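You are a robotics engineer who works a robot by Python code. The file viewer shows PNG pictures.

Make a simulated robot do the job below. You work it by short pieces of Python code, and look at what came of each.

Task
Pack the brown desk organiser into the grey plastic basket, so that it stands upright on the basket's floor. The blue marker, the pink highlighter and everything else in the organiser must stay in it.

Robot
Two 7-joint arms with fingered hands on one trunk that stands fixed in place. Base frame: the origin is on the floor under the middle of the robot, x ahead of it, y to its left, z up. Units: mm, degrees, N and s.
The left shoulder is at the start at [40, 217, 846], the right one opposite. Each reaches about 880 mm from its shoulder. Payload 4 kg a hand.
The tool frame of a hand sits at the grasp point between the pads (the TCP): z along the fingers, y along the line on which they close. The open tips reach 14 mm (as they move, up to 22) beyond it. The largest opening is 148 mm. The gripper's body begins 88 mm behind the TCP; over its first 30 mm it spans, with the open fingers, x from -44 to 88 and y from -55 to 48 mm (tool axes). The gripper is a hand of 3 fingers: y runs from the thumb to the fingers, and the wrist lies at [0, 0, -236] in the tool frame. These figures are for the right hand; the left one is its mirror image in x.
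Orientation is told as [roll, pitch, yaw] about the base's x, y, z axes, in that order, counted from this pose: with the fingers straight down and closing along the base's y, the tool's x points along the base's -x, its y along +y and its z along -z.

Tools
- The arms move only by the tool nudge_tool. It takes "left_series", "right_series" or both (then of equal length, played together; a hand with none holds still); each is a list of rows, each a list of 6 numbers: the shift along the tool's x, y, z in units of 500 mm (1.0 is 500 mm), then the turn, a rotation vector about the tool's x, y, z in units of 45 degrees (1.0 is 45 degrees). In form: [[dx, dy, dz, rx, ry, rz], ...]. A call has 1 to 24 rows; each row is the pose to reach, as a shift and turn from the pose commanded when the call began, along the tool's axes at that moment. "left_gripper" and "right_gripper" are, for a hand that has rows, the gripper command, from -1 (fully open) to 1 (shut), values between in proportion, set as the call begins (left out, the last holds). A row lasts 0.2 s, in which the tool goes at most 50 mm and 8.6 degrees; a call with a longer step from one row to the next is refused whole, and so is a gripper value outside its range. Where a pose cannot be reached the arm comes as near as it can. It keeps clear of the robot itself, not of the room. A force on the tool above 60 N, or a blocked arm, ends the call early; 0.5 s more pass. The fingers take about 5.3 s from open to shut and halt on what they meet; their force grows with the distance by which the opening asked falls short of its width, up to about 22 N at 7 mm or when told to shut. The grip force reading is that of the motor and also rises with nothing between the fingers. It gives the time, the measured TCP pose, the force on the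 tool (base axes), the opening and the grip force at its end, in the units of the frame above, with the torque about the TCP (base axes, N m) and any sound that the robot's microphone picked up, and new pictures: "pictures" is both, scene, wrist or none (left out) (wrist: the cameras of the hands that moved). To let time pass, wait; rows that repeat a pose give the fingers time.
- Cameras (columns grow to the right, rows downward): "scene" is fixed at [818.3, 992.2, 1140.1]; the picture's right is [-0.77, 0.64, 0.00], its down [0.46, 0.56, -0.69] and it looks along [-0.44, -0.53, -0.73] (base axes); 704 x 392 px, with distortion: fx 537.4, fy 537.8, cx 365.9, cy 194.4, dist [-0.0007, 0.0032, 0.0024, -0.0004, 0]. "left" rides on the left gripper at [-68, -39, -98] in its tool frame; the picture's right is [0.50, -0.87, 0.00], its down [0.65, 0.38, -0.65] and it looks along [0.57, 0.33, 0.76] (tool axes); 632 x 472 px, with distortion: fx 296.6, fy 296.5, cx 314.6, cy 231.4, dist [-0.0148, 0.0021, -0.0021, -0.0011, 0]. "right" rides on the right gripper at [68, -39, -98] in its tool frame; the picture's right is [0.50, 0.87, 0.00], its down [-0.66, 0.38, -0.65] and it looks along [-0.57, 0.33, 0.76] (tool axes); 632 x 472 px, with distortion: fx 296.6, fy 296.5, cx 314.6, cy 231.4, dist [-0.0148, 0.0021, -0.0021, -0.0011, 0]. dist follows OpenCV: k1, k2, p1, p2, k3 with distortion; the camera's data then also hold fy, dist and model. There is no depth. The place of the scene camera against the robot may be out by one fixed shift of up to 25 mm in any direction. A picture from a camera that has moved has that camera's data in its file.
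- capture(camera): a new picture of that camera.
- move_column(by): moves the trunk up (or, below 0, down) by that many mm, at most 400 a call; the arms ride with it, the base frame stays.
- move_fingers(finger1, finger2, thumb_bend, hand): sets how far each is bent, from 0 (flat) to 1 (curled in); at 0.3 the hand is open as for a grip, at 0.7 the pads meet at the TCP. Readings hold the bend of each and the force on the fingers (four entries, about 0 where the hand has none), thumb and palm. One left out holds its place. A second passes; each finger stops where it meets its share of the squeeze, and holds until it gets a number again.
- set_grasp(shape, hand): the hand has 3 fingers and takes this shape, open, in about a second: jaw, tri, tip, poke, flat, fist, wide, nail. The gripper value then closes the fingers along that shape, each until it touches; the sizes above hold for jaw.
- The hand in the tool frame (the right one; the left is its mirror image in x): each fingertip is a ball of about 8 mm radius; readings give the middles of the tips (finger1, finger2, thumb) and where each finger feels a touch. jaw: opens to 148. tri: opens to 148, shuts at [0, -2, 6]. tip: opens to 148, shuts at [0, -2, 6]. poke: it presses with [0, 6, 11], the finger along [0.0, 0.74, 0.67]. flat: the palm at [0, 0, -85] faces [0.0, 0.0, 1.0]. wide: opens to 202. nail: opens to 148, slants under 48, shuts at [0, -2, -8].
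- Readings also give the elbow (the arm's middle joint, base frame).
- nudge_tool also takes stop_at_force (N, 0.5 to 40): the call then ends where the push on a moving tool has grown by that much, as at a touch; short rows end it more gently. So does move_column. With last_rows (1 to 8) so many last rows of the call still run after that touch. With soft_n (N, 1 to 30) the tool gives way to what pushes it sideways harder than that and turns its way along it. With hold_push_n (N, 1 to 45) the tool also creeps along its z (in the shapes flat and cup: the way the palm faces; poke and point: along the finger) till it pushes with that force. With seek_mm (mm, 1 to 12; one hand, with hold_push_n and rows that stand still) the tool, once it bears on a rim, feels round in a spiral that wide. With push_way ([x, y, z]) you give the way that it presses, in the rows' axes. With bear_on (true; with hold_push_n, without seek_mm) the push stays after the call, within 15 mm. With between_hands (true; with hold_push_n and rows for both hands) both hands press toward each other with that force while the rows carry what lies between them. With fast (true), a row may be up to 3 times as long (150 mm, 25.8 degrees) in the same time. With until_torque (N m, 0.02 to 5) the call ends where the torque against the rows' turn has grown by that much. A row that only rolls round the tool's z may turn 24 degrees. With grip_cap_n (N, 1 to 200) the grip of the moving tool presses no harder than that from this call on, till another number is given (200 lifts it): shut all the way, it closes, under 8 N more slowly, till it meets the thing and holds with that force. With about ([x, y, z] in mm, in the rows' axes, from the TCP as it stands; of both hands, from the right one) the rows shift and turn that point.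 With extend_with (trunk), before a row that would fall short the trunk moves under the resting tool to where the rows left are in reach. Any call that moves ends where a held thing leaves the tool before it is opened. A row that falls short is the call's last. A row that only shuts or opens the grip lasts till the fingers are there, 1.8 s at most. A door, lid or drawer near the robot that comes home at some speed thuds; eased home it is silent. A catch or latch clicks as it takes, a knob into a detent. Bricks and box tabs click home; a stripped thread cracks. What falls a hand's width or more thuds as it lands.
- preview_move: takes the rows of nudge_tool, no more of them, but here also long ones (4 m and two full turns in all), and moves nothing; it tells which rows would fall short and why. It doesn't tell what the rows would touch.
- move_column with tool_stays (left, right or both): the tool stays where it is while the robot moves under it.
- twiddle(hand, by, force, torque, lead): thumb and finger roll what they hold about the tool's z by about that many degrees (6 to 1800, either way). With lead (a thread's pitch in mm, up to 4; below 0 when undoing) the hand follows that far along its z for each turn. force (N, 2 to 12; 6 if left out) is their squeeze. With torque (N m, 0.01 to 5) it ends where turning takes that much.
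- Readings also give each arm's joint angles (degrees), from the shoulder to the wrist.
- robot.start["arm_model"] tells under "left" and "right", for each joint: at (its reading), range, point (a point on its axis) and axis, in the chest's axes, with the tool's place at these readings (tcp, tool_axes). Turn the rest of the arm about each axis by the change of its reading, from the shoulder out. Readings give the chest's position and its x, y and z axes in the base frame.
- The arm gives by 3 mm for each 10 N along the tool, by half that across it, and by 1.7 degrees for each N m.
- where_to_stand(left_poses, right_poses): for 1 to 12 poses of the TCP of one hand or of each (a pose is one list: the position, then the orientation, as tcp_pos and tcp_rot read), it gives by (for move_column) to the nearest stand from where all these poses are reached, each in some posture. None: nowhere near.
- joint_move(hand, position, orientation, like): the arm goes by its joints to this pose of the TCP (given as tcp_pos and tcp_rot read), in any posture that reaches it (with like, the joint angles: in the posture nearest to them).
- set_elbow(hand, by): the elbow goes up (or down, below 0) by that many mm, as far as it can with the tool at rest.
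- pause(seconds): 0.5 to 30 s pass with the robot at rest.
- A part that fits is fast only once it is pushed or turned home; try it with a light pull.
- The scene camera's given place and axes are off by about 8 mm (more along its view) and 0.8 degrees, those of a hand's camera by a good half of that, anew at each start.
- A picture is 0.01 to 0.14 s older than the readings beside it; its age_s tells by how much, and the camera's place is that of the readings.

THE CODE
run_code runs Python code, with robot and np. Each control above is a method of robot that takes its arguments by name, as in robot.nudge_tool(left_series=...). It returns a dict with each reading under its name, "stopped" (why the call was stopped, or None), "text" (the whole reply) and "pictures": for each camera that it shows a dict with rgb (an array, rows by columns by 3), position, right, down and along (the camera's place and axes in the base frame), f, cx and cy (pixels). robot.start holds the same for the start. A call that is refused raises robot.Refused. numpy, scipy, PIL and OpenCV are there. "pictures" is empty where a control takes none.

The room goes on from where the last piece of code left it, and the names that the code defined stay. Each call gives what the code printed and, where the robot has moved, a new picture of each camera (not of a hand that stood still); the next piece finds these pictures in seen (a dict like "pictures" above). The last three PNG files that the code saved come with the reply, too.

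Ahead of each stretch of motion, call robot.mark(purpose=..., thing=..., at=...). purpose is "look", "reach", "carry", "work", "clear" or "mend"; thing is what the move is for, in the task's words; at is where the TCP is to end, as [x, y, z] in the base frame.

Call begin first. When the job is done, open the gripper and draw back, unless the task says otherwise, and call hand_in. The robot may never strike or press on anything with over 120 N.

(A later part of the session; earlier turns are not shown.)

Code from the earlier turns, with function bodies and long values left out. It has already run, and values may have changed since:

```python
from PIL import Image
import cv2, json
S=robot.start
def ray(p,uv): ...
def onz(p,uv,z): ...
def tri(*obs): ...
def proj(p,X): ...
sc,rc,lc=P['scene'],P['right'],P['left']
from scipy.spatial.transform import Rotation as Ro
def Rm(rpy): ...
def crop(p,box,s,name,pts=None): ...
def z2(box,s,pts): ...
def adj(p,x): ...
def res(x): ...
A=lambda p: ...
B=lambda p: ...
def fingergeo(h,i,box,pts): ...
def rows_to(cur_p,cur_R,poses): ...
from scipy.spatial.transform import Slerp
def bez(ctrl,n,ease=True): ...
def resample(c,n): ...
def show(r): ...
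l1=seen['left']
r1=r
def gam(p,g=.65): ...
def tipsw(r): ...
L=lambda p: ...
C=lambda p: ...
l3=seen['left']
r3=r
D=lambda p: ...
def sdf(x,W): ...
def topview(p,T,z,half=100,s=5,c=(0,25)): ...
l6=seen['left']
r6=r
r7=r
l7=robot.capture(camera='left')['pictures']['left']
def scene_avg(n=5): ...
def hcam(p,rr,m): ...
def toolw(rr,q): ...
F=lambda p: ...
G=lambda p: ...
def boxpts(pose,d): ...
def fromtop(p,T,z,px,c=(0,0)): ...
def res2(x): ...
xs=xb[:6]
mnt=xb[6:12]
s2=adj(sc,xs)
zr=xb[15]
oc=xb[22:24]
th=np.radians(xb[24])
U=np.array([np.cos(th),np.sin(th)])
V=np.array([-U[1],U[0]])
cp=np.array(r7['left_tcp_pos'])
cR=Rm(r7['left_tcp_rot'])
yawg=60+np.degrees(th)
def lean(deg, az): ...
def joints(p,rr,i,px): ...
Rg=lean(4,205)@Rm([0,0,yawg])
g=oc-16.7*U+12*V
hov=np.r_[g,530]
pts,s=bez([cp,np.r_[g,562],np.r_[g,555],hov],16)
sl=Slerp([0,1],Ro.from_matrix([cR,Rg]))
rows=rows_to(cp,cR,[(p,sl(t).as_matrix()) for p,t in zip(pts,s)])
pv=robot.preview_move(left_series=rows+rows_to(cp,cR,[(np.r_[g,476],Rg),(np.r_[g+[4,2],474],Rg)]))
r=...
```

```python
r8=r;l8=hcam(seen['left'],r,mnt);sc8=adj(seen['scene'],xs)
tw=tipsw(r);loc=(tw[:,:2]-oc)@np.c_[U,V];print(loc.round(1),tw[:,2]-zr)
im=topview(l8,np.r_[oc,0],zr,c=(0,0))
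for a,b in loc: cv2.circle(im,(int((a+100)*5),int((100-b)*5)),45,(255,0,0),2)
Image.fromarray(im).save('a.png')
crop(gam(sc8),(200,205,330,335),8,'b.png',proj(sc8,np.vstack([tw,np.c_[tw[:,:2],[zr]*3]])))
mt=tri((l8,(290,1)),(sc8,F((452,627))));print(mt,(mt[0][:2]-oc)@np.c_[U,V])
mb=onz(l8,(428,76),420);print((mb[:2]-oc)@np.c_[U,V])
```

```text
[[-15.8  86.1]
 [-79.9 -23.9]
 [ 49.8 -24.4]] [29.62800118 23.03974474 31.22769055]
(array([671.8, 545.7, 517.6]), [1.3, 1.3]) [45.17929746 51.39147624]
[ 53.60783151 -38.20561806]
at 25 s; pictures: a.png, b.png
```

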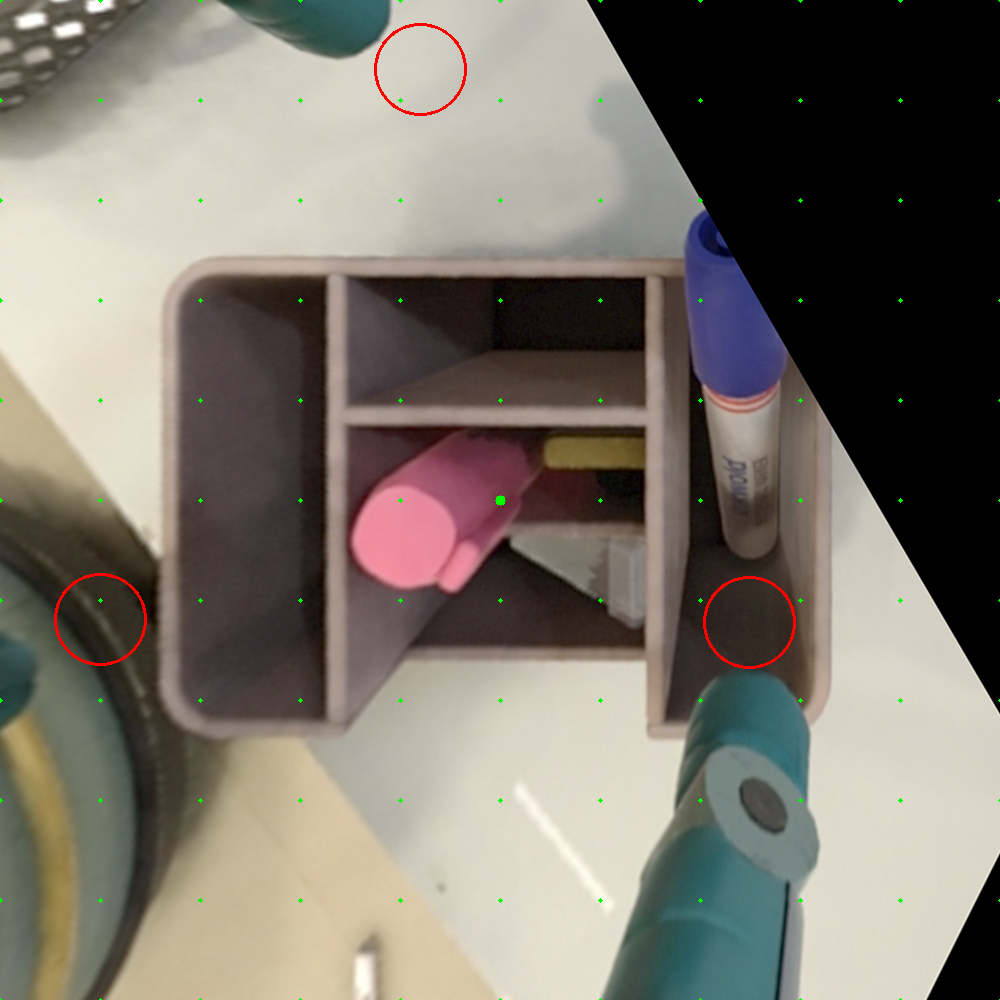

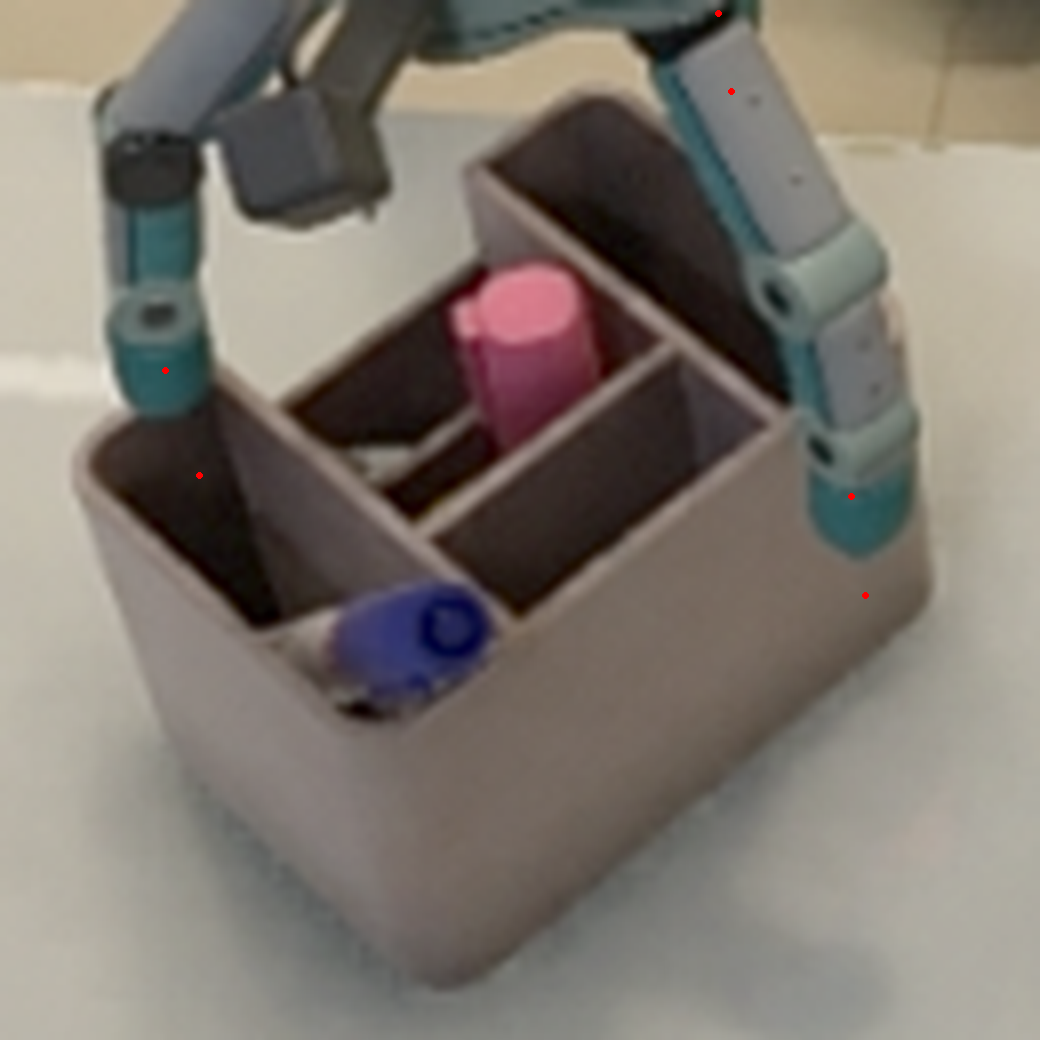

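```python
cp=np.array(r['left_tcp_pos']);cR=Rm(r['left_tcp_rot'])
g3=np.r_[cp[:2]-1.3*U,478]
robot.mark(purpose='mend',thing='brown desk organiser',at=g3.tolist())
pts=[np.r_[g3[:2],z] for z in (512,495,478)]
r=robot.nudge_tool(left_series=rows_to(cp,cR,[(p,cR) for p in pts]),stop_at_force=6,pictures='both');show(r)
def check(r,p,name='a.png'):
    tw=tipsw(r);loc=(tw[:,:2]-oc)@np.c_[U,V];print(loc.round(1),(tw[:,2]-zr).round(1),np.linalg.norm(np.array(r['left_fingertips'])[:,:2],axis=1).round(1))
    im=topview(hcam(p,r,mnt),np.r_[oc,0],zr,c=(0,0))
    for a,b in loc: cv2.circle(im,(int((a+100)*5),int((100-b)*5)),40,(255,0,0),2)
    Image.fromarray(im).save(name)
check(r,r['pictures']['left']);r9=r;l9=r['pictures']['left']
```

```text
time_s: 28.3
left_tcp_pos: [617.3, 497.2, 478.2]
left_tcp_rot: [-2.8, -2.9, 67.2]
left_wrist_force: [0.8, -0.2, -0.3]
left_torque: [0.03, 0.03, 0.0]
left_gripper_width: 129.0
left_gripper_force: 0.1
left_shape: jaw
left_bend: [0.34, 0.34, 0.36]
left_finger forces: [0.1, 0.0, 0.0, 0.0, 0.0, 0.0]
left_fingertips: [[-63.5, 37.0, 5.4], [64.0, 37.3, 5.3], [-0.9, -75.3, 6.2]]
left_joint angles: [79.1, 11.5, 97.5, 32.5, -61.1, -88.2, 137.7]
left_elbow: [385.1, 319.5, 774.3]
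left joints allow a turn about the tool's z of: [320.0, -30.0]
trunk travel left (down, up): [-16.0, 490.0]
chest position: [5.0, 2.1, 845.7]
chest axes: [[1.0, 0.0, -0.0054], [0.0, 1.0, -0.0016], [0.0054, 0.0016, 1.0]]
[[-14.9  83.7]
 [-78.8 -26.5]
 [ 51.  -26.8]] [-22.  -28.4 -20.5] [73.5 74.1 75.3]
at 28 s; pictures: scene, left, a.png
```

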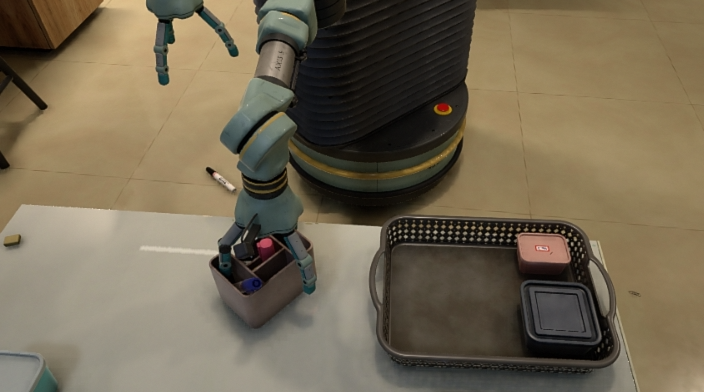

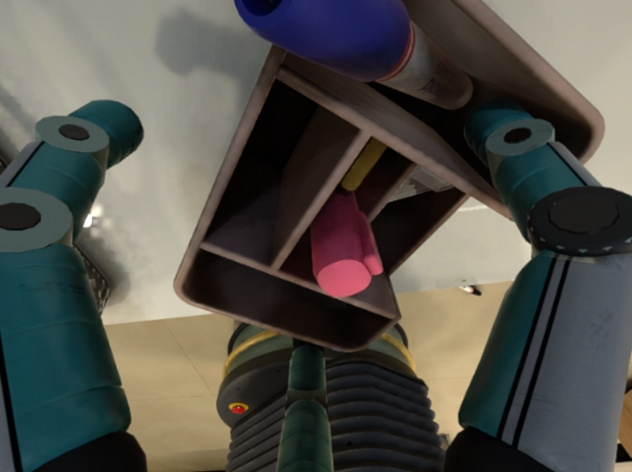

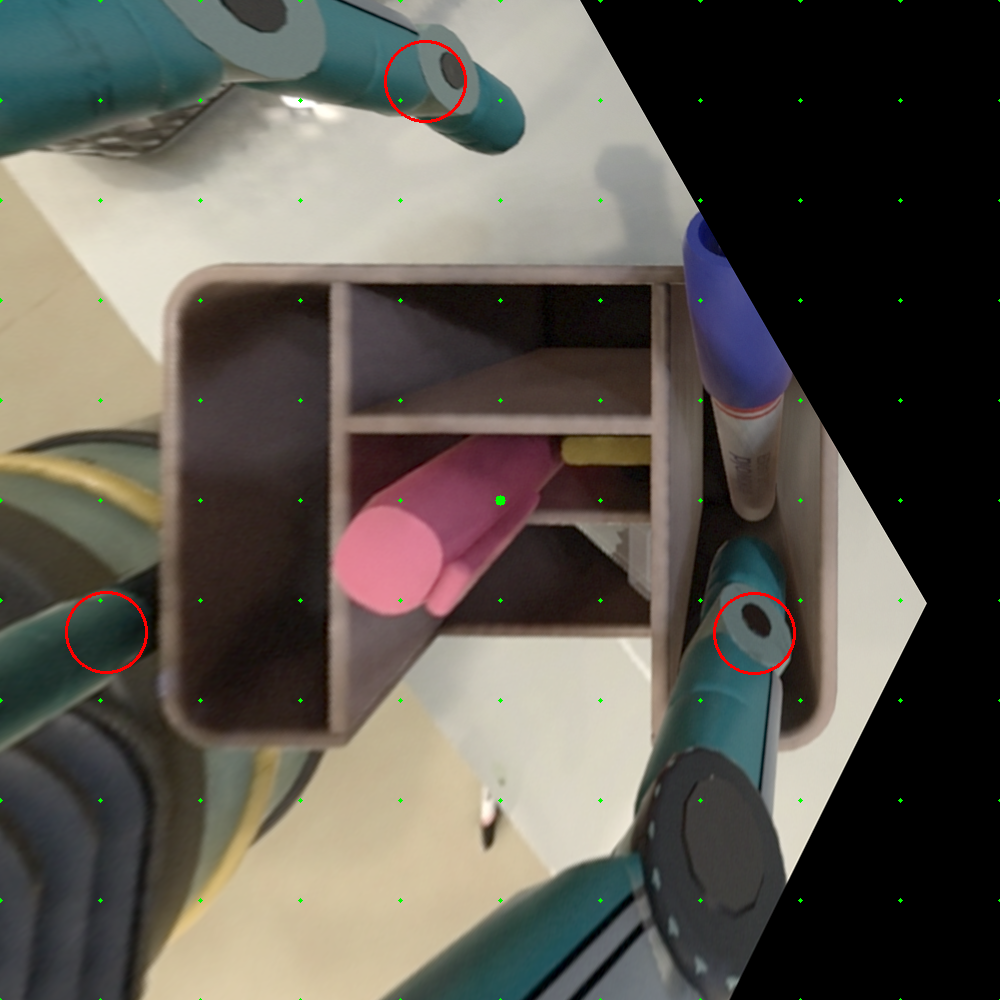

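```python
r=robot.move_fingers(finger1=0.495,finger2=0.362,thumb_bend=0.385,hand='left');show(r)
check(r,robot.capture(camera='left')['pictures']['left'])
```

```text
time_s: 29.5
left_tcp_pos: [617.3, 497.3, 478.2]
left_tcp_rot: [-2.8, -2.9, 67.2]
left_wrist_force: [0.6, 0.3, 0.1]
left_mean force: [-0.09, 0.2, -0.16]
left_torque: [-0.02, 0.04, 0.03]
left_gripper_width: 84.6
left_gripper_force: 0.3
left_shape: fingers
left_bend: [0.49, 0.36, 0.39]
left_finger forces: [0.0, 0.1, 0.0, 0.0, 0.2, 0.1]
left_fingertips: [[-41.2, 23.5, 5.7], [60.8, 34.3, 6.0], [-0.4, -67.3, 5.8]]
left_joint angles: [79.1, 11.6, 97.5, 32.5, -61.1, -88.2, 137.7]
left_elbow: [385.1, 319.5, 774.3]
trunk travel left (down, up): [-16.0, 490.0]
chest position: [5.1, 2.1, 845.7]
chest axes: [[1.0, 0.0, -0.0054], [0.0, 1.0, -0.0017], [0.0054, 0.0017, 1.0]]
[[-14.3  57.7]
 [-74.5 -25.1]
 [ 43.8 -23.1]] [-22.8 -28.8 -20.5] [47.4 69.8 67.3]
at 29 s; pictures: scene, left, a.png
```

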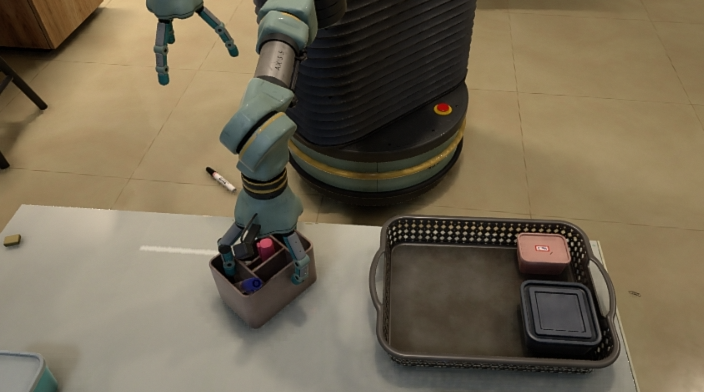

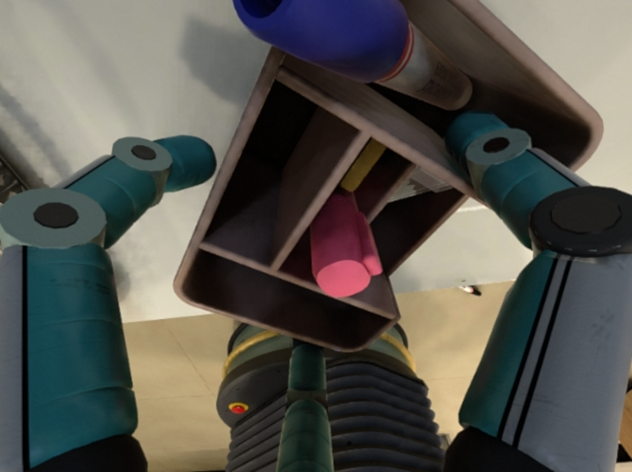

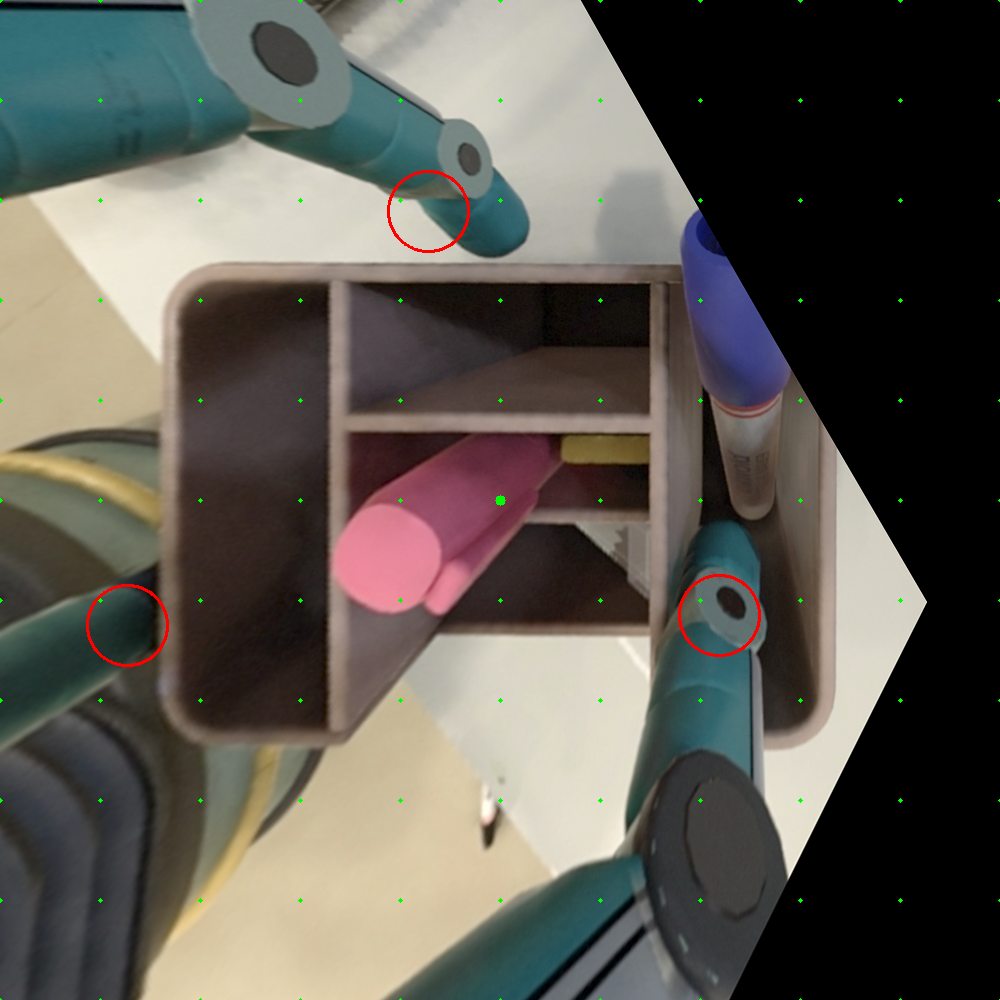

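```python
r=robot.nudge_tool(left_series=[[0]*6],left_gripper=1.0,grip_cap_n=13,pictures='wrist');show(r)
check(r,r['pictures']['left']);r10=r
```

```text
time_s: 30.5
left_tcp_pos: [617.0, 497.3, 478.4]
left_tcp_rot: [-2.7, -2.9, 67.1]
left_wrist_force: [0.1, -0.2, -0.3]
left_mean force: [0.49, 0.05, 0.02]
left_torque: [0.05, 0.1, 0.03]
left_gripper_width: 99.5
left_gripper_force: 13.0
left_shape: jaw
left_bend: [0.51, 0.37, 0.42]
left_finger forces: [11.4, 11.5, 0.1, 0.1, 12.7, 0.0]
left_fingertips: [[-38.2, 23.1, 5.9], [57.7, 35.5, 6.2], [-1.0, -60.6, 6.2]]
left_touch: [[-32.2, 19.6, 4.9], [55.5, 30.8, 6.3], [3.3, -58.1, -17.0]]
left_joint angles: [79.1, 11.6, 97.5, 32.2, -61.2, -88.4, 138.0]
left_elbow: [385.1, 319.5, 774.3]
left joints allow a turn about the tool's z of: [320.0, -30.0]
trunk travel left (down, up): [-16.0, 490.0]
chest position: [5.1, 2.1, 845.7]
chest axes: [[1.0, 0.0, -0.0054], [0.0, 1.0, -0.0016], [0.0054, 0.0016, 1.0]]
[[-15.7  55. ]
 [-74.3 -21.7]
 [ 38.  -19.3]] [-22.9 -28.6 -21.1] [44.6 67.7 60.6]
at 31 s; pictures: scene, left, a.png
```

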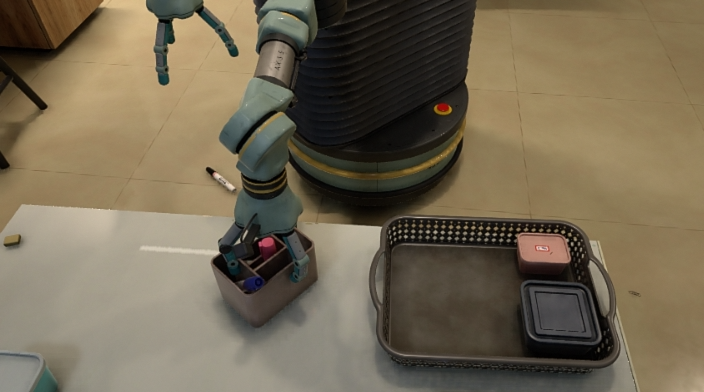

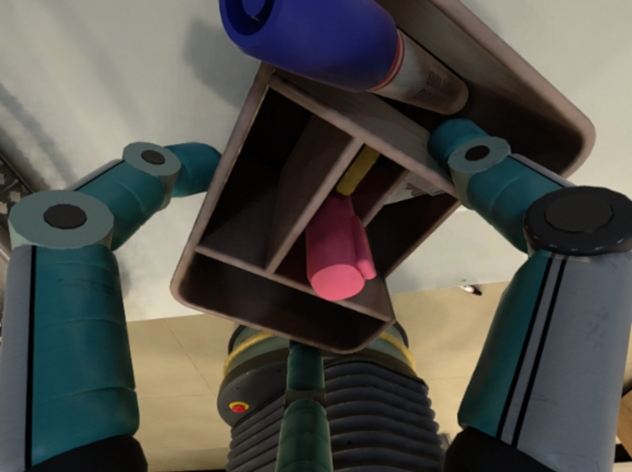

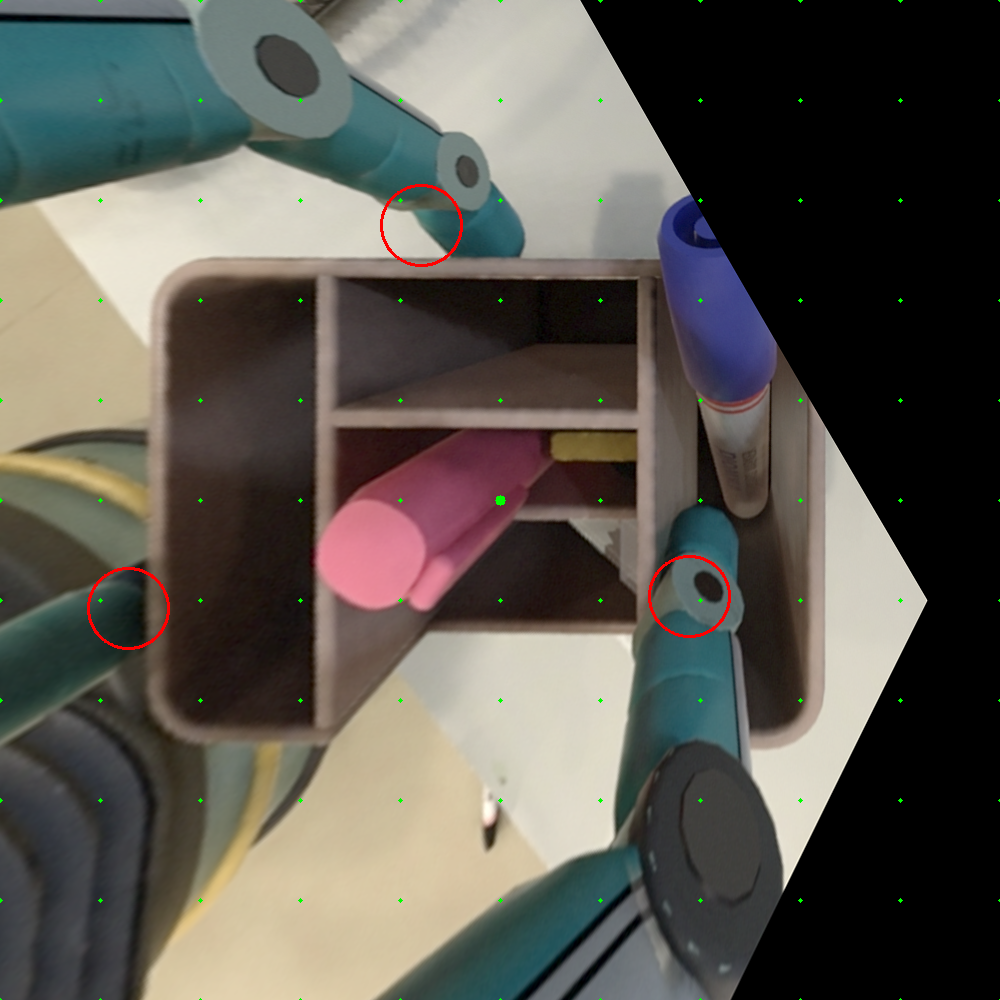

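```python
cp=np.array(r['left_tcp_pos']);cR=Rm(r['left_tcp_rot']);Pg=cp.copy();Rgm=cR.copy()
up=cp+[-2,0,20]
robot.mark(purpose='carry',thing='brown desk organiser',at=up.tolist())
pts,s=bez([cp,up],4)
r=robot.nudge_tool(left_series=rows_to(cp,cR,[(p,cR) for p in pts]),pictures='wrist');show(r)
def inhand(r,p,name='a.png'):
    q=dict(r10['pictures']['left']);q['rgb']=p['rgb']
    rr=dict(r10);rr['left_fingertips']=r['left_fingertips'];check(rr,q,name)
inhand(r,r['pictures']['left'])
```

```text
time_s: 31.8
left_tcp_pos: [613.8, 497.8, 499.3]
left_tcp_rot: [-2.7, -3.0, 67.2]
left_wrist_force: [-0.8, 0.3, -1.9]
left_torque: [0.02, 0.01, -0.01]
left_gripper_width: 99.0
left_gripper_force: 12.5
left_shape: jaw
left_bend: [0.51, 0.37, 0.43]
left_finger forces: [11.5, 12.1, 0.0, 0.0, 12.8, 0.1]
left_fingertips: [[-38.2, 23.1, 5.9], [57.7, 35.5, 6.2], [-1.0, -60.6, 6.2]]
left_touch: [[-32.7, 20.1, 5.5], [56.7, 30.6, 5.5], [2.9, -57.5, -16.2]]
left_joint angles: [81.4, 9.3, 97.3, 38.6, -60.7, -90.3, 134.9]
left_elbow: [391.5, 306.1, 792.0]
left joints allow a turn about the tool's z of: [320.0, -40.0]
trunk travel left (down, up): [-16.0, 490.0]
chest position: [5.2, 2.2, 845.6]
chest axes: [[1.0, 0.0, -0.0056], [0.0, 1.0, -0.0018], [0.0056, 0.0018, 1.0]]
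[[-15.7  55. ]
 [-74.3 -21.7]
 [ 38.  -19.3]] [-22.9 -28.6 -21.1] [44.6 67.7 60.6]
at 32 s; pictures: scene, left, a.png
```

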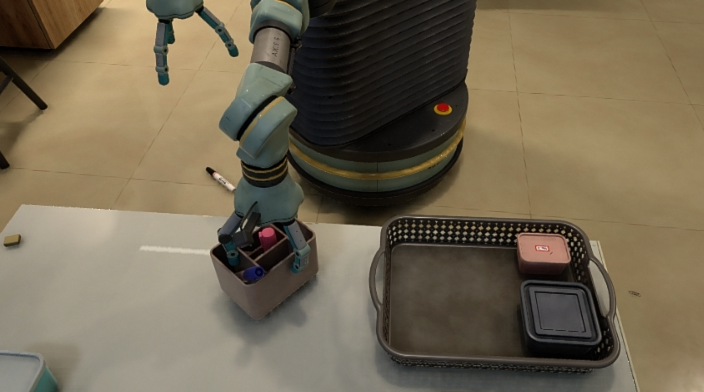

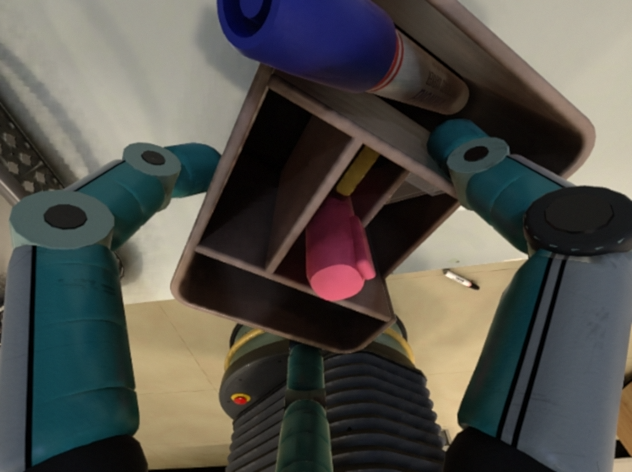

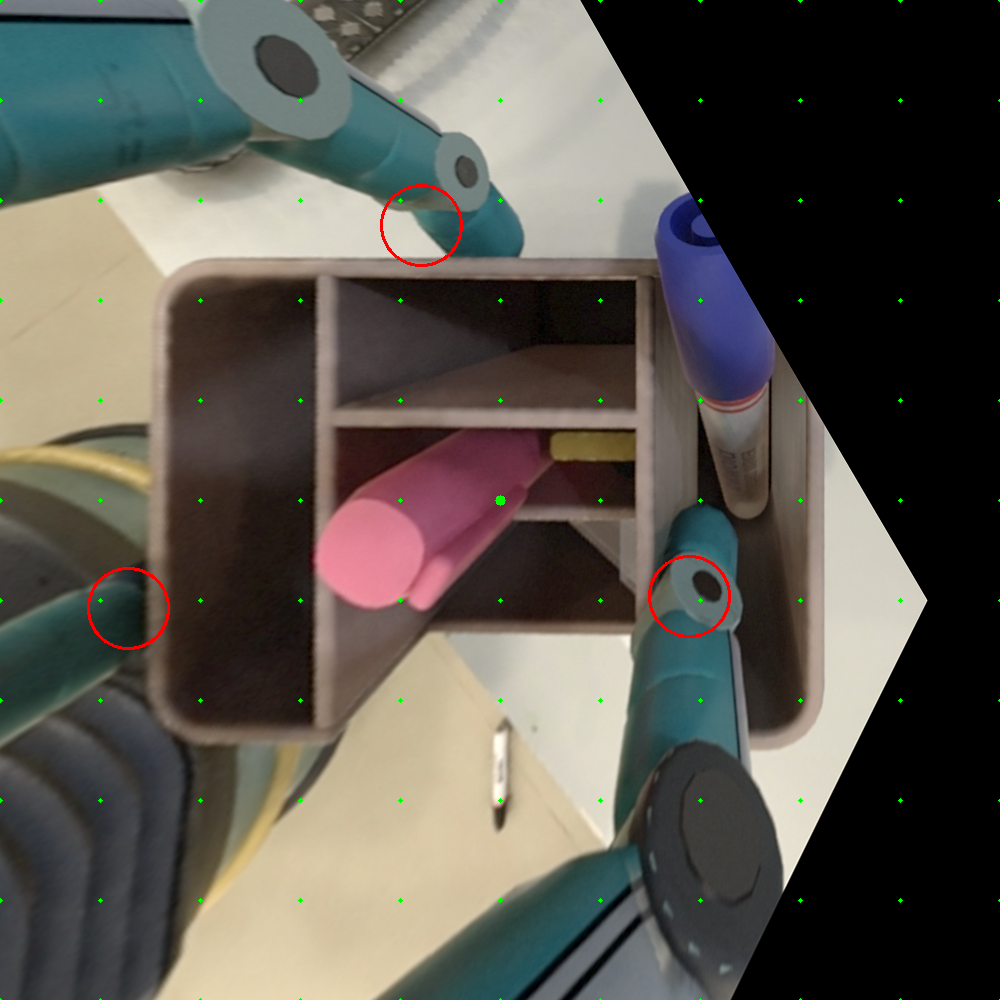

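```python
fl=np.array([onz(s2,B(p),411) for p in[(185,245),(750,265),(175,760),(790,750)]]);print(fl.round())
a_=fl[0,:2]-fl[1,:2];thb=np.arctan2(a_[1],a_[0]);print(np.degrees(thb))
Ub=np.array([np.cos(thb),np.sin(thb)]);Vb=np.array([-Ub[1],Ub[0]])
bc=fl[:,:2].mean(0)-6*Vb
for nm,p,z in [('near rim',(600,135),472),('far rim',(500,745),472),('end rim',(155,450),472),('handle',(85,400),478),('pink',(752,260),451),('dark',(772,520),470)]:
    print(nm,((onz(s2,B(p),z)[:2]-bc)@np.c_[Ub,Vb]).round())
Rz=lambda a:Ro.from_rotvec([0,0,a]).as_matrix()
off=Pg-np.r_[oc-2*U,Pg[2]]
dth=thb-th
place=np.r_[bc,Pg[2]+3]+Rz(dth)@off;Rp=Rz(dth)@Rgm
cp=np.array(r['left_tcp_pos']);cR=Rm(r['left_tcp_rot'])
end=place+[0,0,22]
ctrl=[cp,np.r_[cp[:2],600],np.r_[cp[:2]+[-10,0],620],np.r_[(cp[:2]+end[:2])/2,600],np.r_[end[:2],620],np.r_[end[:2],610],end]
pts,s=bez(ctrl,24)
hf=np.clip(((pts[:,:2]-cp[:2])@(end-cp)[:2])/np.sum((end-cp)[:2]**2),0,1)
fr=np.clip(s/0.8,0,1);fr=fr*fr*(3-2*fr)*.5+fr*.5
Rs=[Rz(dth*t)@Rgm for t in fr]
cor=np.array([np.r_[a*U+b*V,0] for a in(-67,67) for b in(-48,48)])-off
for p,t in zip(pts,fr):
    c=((p+cor@Rz(dth*t).T)[:,:2]-bc)@np.c_[Ub,Vb]
    print(p.round(),'bottom',round(p[2]-Pg[2]+408),'a',c[:,0].min().round(),c[:,0].max().round(),'b',c[:,1].min().round(),c[:,1].max().round(),round(np.degrees(dth*t)))
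rows=rows_to(cp,cR,list(zip(pts,Rs)))
print(robot.preview_move(left_series=rows)['text'])
print(robot.preview_move(left_series=rows_to(cp,cR,[(pts[11],Rs[11]),(end,Rp),(place-[0,0,8],Rp),(place+[0,0,130],Rp)]))['text'])
```

```text
[[426. 551. 411.]
 [268. 696. 411.]
 [569. 708. 411.]
 [414. 832. 411.]]
-42.61975293459488
near rim [ -46. -106.]
far rim [  7. 137.]
end rim [112.  38.]
handle [136.  24.]
pink [-100.  -67.]
dark [-85.  54.]
[614. 498. 501.] bottom 431 a 214.0 374.0 b -87.0 77.0 0
[614. 498. 507.] bottom 436 a 214.0 374.0 b -87.0 77.0 -1
[614. 498. 516.] bottom 445 a 214.0 375.0 b -87.0 76.0 -1
[613. 498. 528.] bottom 458 a 213.0 375.0 b -88.0 76.0 -3
[612. 499. 544.] bottom 474 a 211.0 373.0 b -88.0 75.0 -4
[608. 502. 562.] bottom 492 a 205.0 369.0 b -88.0 73.0 -7
[599. 511. 580.] bottom 509 a 193.0 357.0 b -88.0 71.0 -10
[585. 525. 592.] bottom 522 a 173.0 338.0 b -87.0 70.0 -14
[568. 542. 599.] bottom 529 a 149.0 313.0 b -85.0 68.0 -18
[550. 562. 604.] bottom 533 a 123.0 286.0 b -81.0 65.0 -23
[531. 582. 606.] bottom 536 a 96.0 256.0 b -77.0 62.0 -28
[511. 603. 607.] bottom 537 a 69.0 225.0 b -72.0 59.0 -33
[492. 623. 607.] bottom 537 a 43.0 194.0 b -67.0 56.0 -37
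[473. 644. 606.] bottom 535 a 17.0 163.0 b -62.0 52.0 -42
[455. 663. 603.] bottom 532 a -8.0 134.0 b -57.0 50.0 -45
[438. 681. 596.] bottom 526 a -31.0 106.0 b -52.0 48.0 -48
[424. 696. 584.] bottom 514 a -50.0 84.0 b -49.0 47.0 -50
[416. 705. 567.] bottom 496 a -61.0 73.0 b -48.0 48.0 -50
[413. 708. 548.] bottom 478 a -65.0 69.0 b -48.0 48.0 -50
[412. 709. 533.] bottom 462 a -67.0 67.0 b -48.0 48.0 -50
[412. 709. 520.] bottom 450 a -67.0 67.0 b -48.0 48.0 -50
[412. 709. 511.] bottom 440 a -67.0 67.0 b -48.0 48.0 -50
[412. 709. 505.] bottom 435 a -67.0 67.0 b -48.0 48.0 -50
[412. 709. 503.] bottom 433 a -67.0 67.0 b -48.0 48.0 -50
every row is in reach
left fingertips at the last pose, as now bent (base frame): [[441.0, 743.0, 496.0], [346.0, 726.0, 490.0], [430.0, 651.0, 498.0]]
every row is in reach
left fingertips at the last pose, as now bent (base frame): [[441.0, 743.0, 604.0], [346.0, 726.0, 598.0], [430.0, 651.0, 606.0]]
at 32 s; pictures: scene
```

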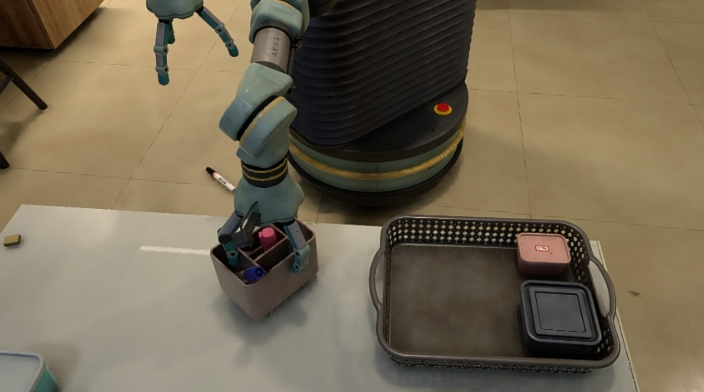

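```python
bc2=bc+12*Ub-3*Vb
place=np.r_[bc2,Pg[2]+3]+Rz(dth)@off
end=place+[0,0,18]
ctrl=[cp,np.r_[cp[:2],590],np.r_[cp[:2]+[-10,0],605],np.r_[(cp[:2]+end[:2])/2,595],np.r_[end[:2],605],np.r_[end[:2],600],end]
pts,s=bez(ctrl,24)
rows=rows_to(cp,cR,list(zip(pts,Rs)))
pv=robot.preview_move(left_series=rows);print(place,pv['text'])
if pv['text'].startswith('every'):
    robot.mark(purpose='carry',thing='brown desk organiser',at=place.tolist())
    r=robot.nudge_tool(left_series=rows,pictures='both');show(r)
    inhand(r,r['pictures']['left'])
    crop(gam(r['pictures']['scene']),(360,190,630,392),4,'b.png')
```

```text
[419.0248103  698.48275879 481.4       ] every row is in reach
left fingertips at the last pose, as now bent (base frame): [[448.0, 732.0, 492.0], [353.0, 715.0, 486.0], [437.0, 641.0, 494.0]]
time_s: 37.9
left_tcp_pos: [418.7, 699.3, 496.5]
left_tcp_rot: [-2.7, -2.9, 17.2]
left_wrist_force: [0.5, -0.8, -1.3]
left_torque: [0.02, -0.01, 0.02]
left_gripper_width: 98.8
left_gripper_force: 13.4
left_shape: jaw
left_bend: [0.51, 0.37, 0.43]
left_finger forces: [11.7, 12.4, 0.1, 0.0, 12.5, 0.1]
left_fingertips: [[-36.8, 23.5, 5.4], [59.3, 35.6, 5.6], [-1.0, -60.6, 6.2]]
left_touch: [[-32.4, 21.2, 6.3], [55.9, 31.3, 5.9], [2.7, -56.8, -16.2]]
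left_joint angles: [77.5, 32.8, 98.4, 45.9, -48.9, -99.2, 57.0]
left_elbow: [324.1, 438.0, 779.9]
left joints allow a turn about the tool's z of: [270.0, -120.0]
trunk travel left (down, up): [-16.0, 490.0]
chest position: [4.7, 2.3, 846.2]
chest axes: [[1.0, 0.0, -0.0049], [0.0, 1.0, -0.0027], [0.0049, 0.0027, 1.0]]
[[-16.7  53.9]
 [-75.3 -23. ]
 [ 38.  -19.3]] [-22.5 -28.1 -21.1] [43.7 69.2 60.6]
at 38 s; pictures: scene, left, a.png, b.png
```

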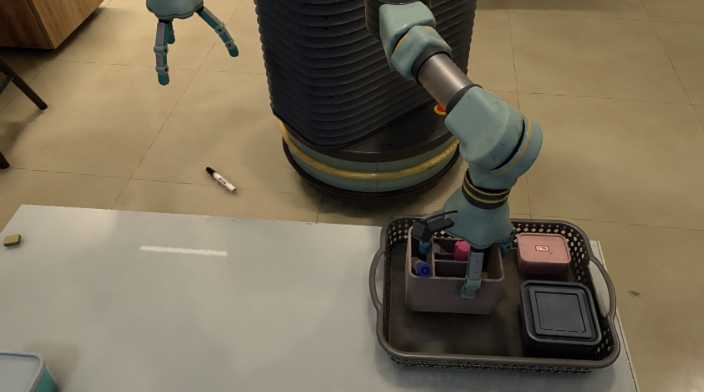

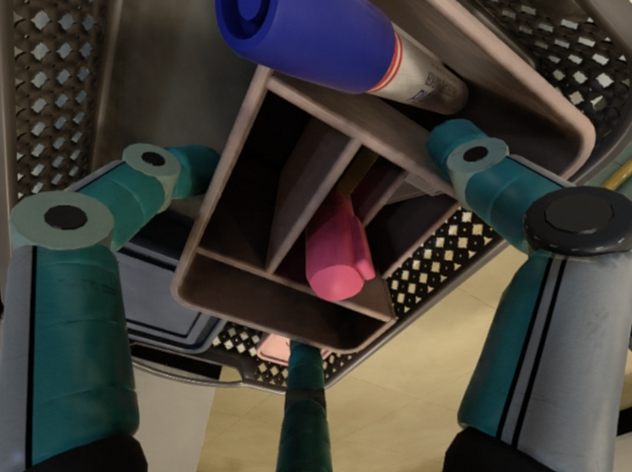

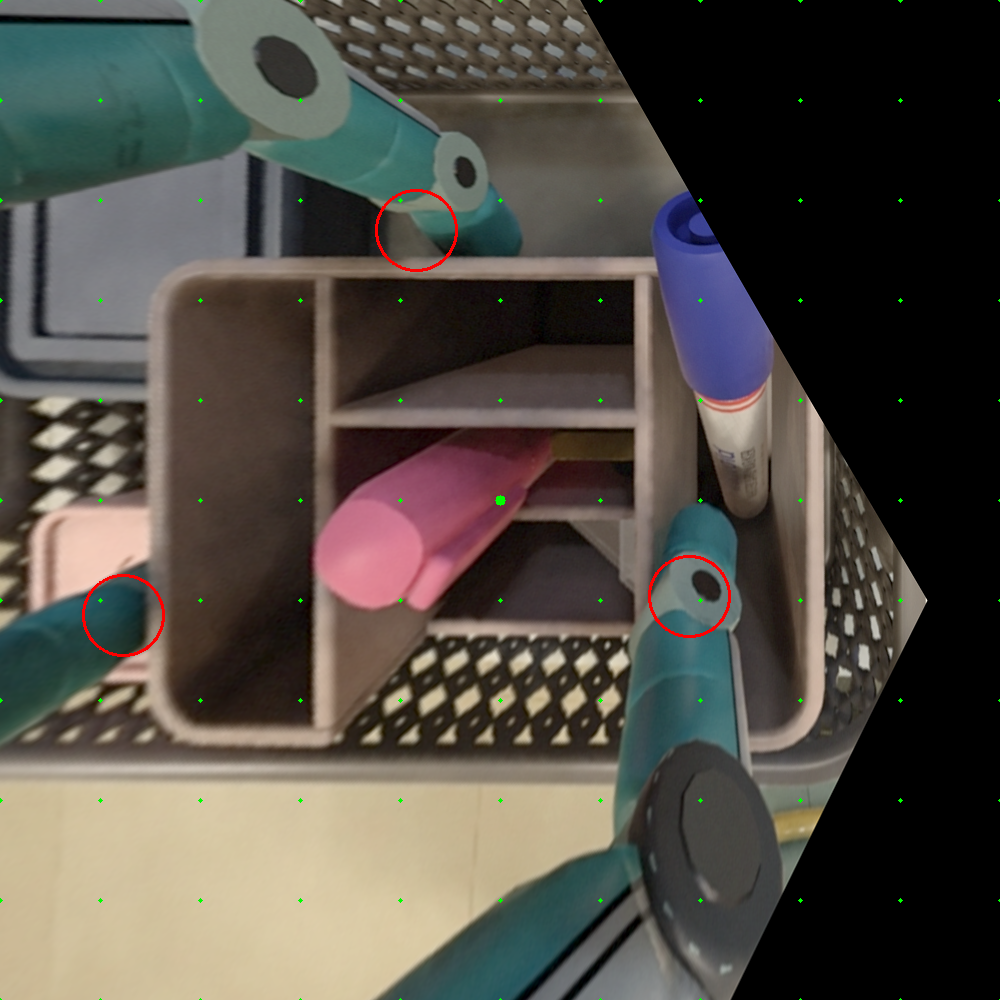

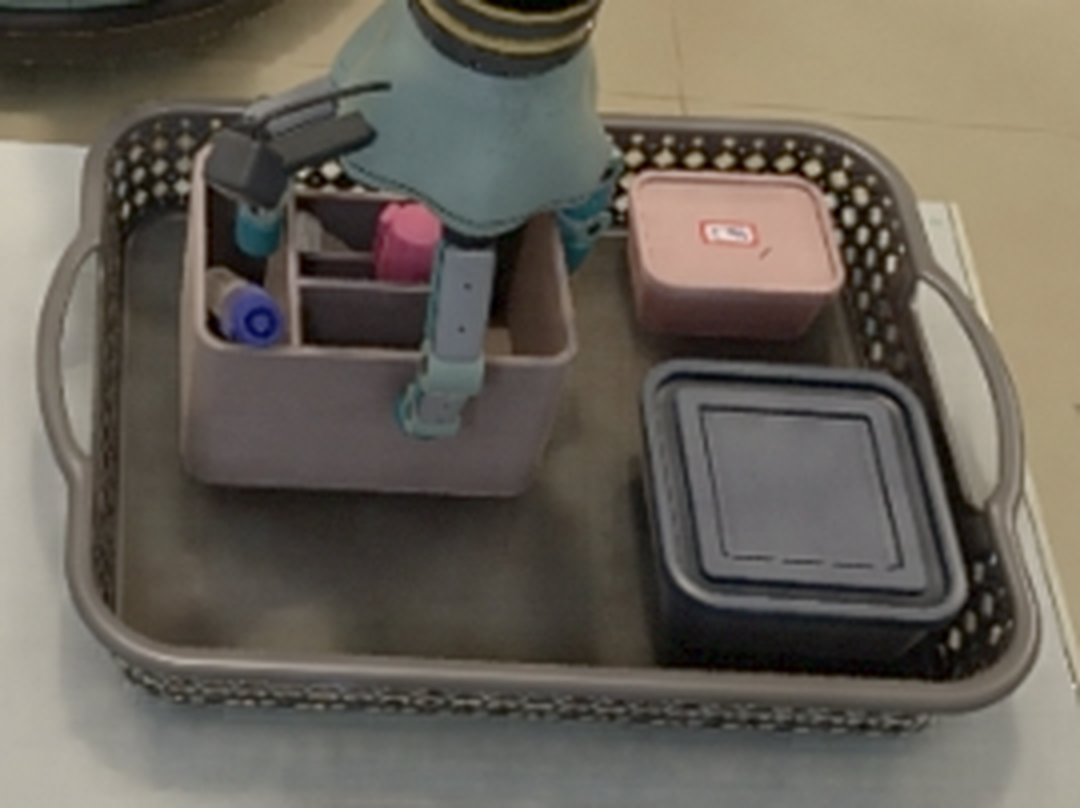

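```python
cp=np.array(r['left_tcp_pos']);cR=Rm(r['left_tcp_rot'])
robot.mark(purpose='carry',thing='brown desk organiser',at=place.tolist())
pts=[cp-[0,0,d] for d in (4,8,11,13.5,16,18,20,22)]
r=robot.nudge_tool(left_series=rows_to(cp,cR,[(p,cR) for p in pts]),stop_at_force=3,pictures='both');show(r)
inhand(r,r['pictures']['left'])
```

```text
time_s: 39.8
left_tcp_pos: [417.6, 699.4, 480.6]
left_tcp_rot: [-2.6, -2.9, 17.3]
left_wrist_force: [-0.6, -0.2, -1.5]
left_torque: [0.1, 0.01, 0.05]
left_gripper_width: 98.8
left_gripper_force: 12.8
left_shape: jaw
left_bend: [0.51, 0.37, 0.43]
left_finger forces: [12.0, 12.3, 0.0, 0.1, 12.5, 0.0]
left_fingertips: [[-36.8, 23.5, 5.4], [59.3, 36.4, 5.9], [-1.0, -60.6, 6.2]]
left_touch: [[-32.3, 20.7, 6.6], [55.6, 31.2, 6.4], [2.9, -56.2, -15.7]]
left_joint angles: [75.4, 33.1, 99.0, 44.3, -48.3, -97.7, 57.3]
left_elbow: [321.3, 443.6, 770.0]
left joints allow a turn about the tool's z of: [270.0, -120.0]
trunk travel left (down, up): [-17.0, 488.0]
chest position: [4.6, 2.2, 846.2]
chest axes: [[1.0, 0.0, -0.0048], [0.0, 1.0, -0.0026], [0.0048, 0.0026, 1.0]]
stopped in row 7 (left hand): the force on the tool changed by as much as was asked; the commanded pose now lies on the row's line, as far along as the tool got
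[[-16.7  53.9]
 [-75.9 -22.6]
 [ 38.  -19.3]] [-22.5 -28.4 -21.1] [43.7 69.6 60.6]
at 40 s; pictures: scene, left, a.png
```

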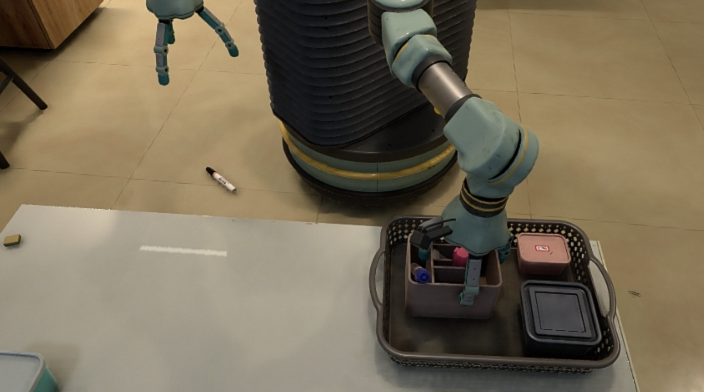

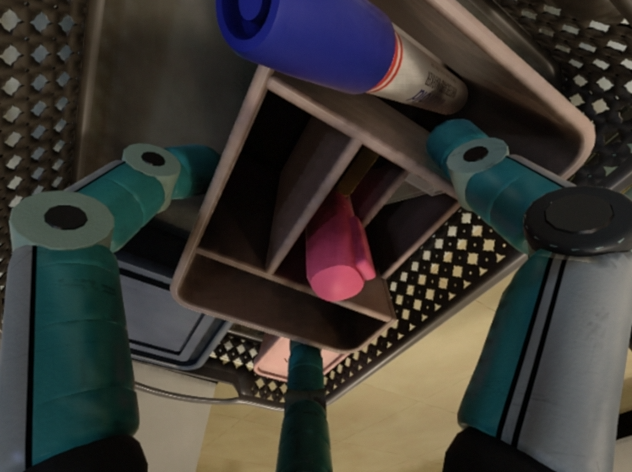

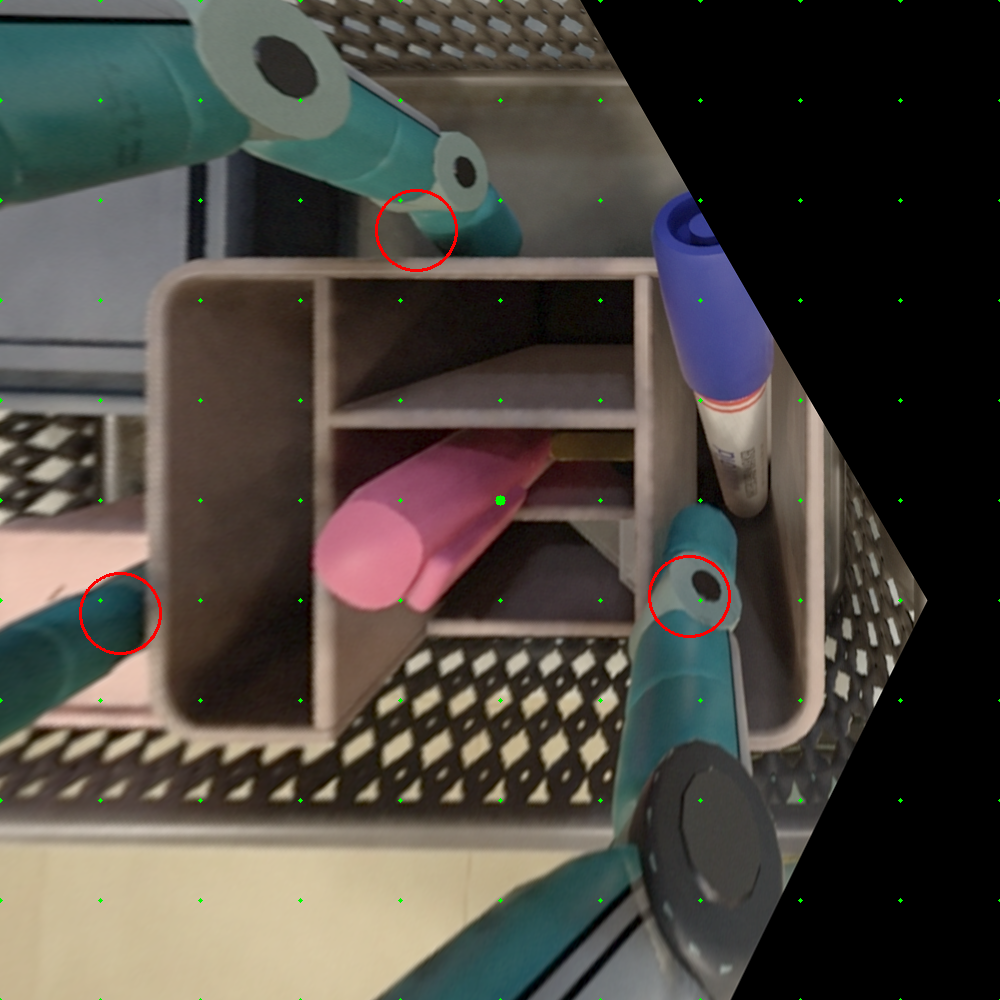

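```python
cp=np.array(r['left_tcp_pos']);cR=Rm(r['left_tcp_rot'])
away=np.array([340,620,650.])
robot.mark(purpose='clear',thing='brown desk organiser',at=away.tolist())
r=robot.move_fingers(finger1=0.42,finger2=0.325,thumb_bend=0.37,hand='left');show(r)
inhand(r,robot.capture(camera='left')['pictures']['left'])
```

```text
time_s: 41.2
left_tcp_pos: [418.8, 698.2, 480.6]
left_tcp_rot: [-2.7, -3.0, 17.2]
left_wrist_force: [0.4, 0.4, 0.2]
left_mean force: [-0.17, 0.26, -0.09]
left_torque: [0.02, -0.02, 0.0]
left_gripper_width: 97.3
left_gripper_force: 0.0
left_shape: fingers
left_bend: [0.42, 0.32, 0.37]
left_finger forces: [0.0, 0.1, 0.0, 0.0, 0.1, 0.0]
left_fingertips: [[-51.0, 30.1, 5.5], [68.0, 39.8, 6.3], [0.3, -71.3, 5.4]]
left_joint angles: [75.4, 33.1, 99.2, 44.4, -48.2, -97.8, 57.2]
left_elbow: [321.3, 443.6, 770.0]
trunk travel left (down, up): [-17.0, 488.0]
chest position: [4.5, 2.1, 846.2]
chest axes: [[1.0, -0.0001, -0.0048], [0.0, 1.0, -0.0025], [0.0048, 0.0025, 1.0]]
[[-15.3  69.5]
 [-83.2 -28.4]
 [ 46.5 -25.8]] [-22.2 -29.4 -19.9] [59.2 78.8 71.3]
at 41 s; pictures: scene, a.png
```

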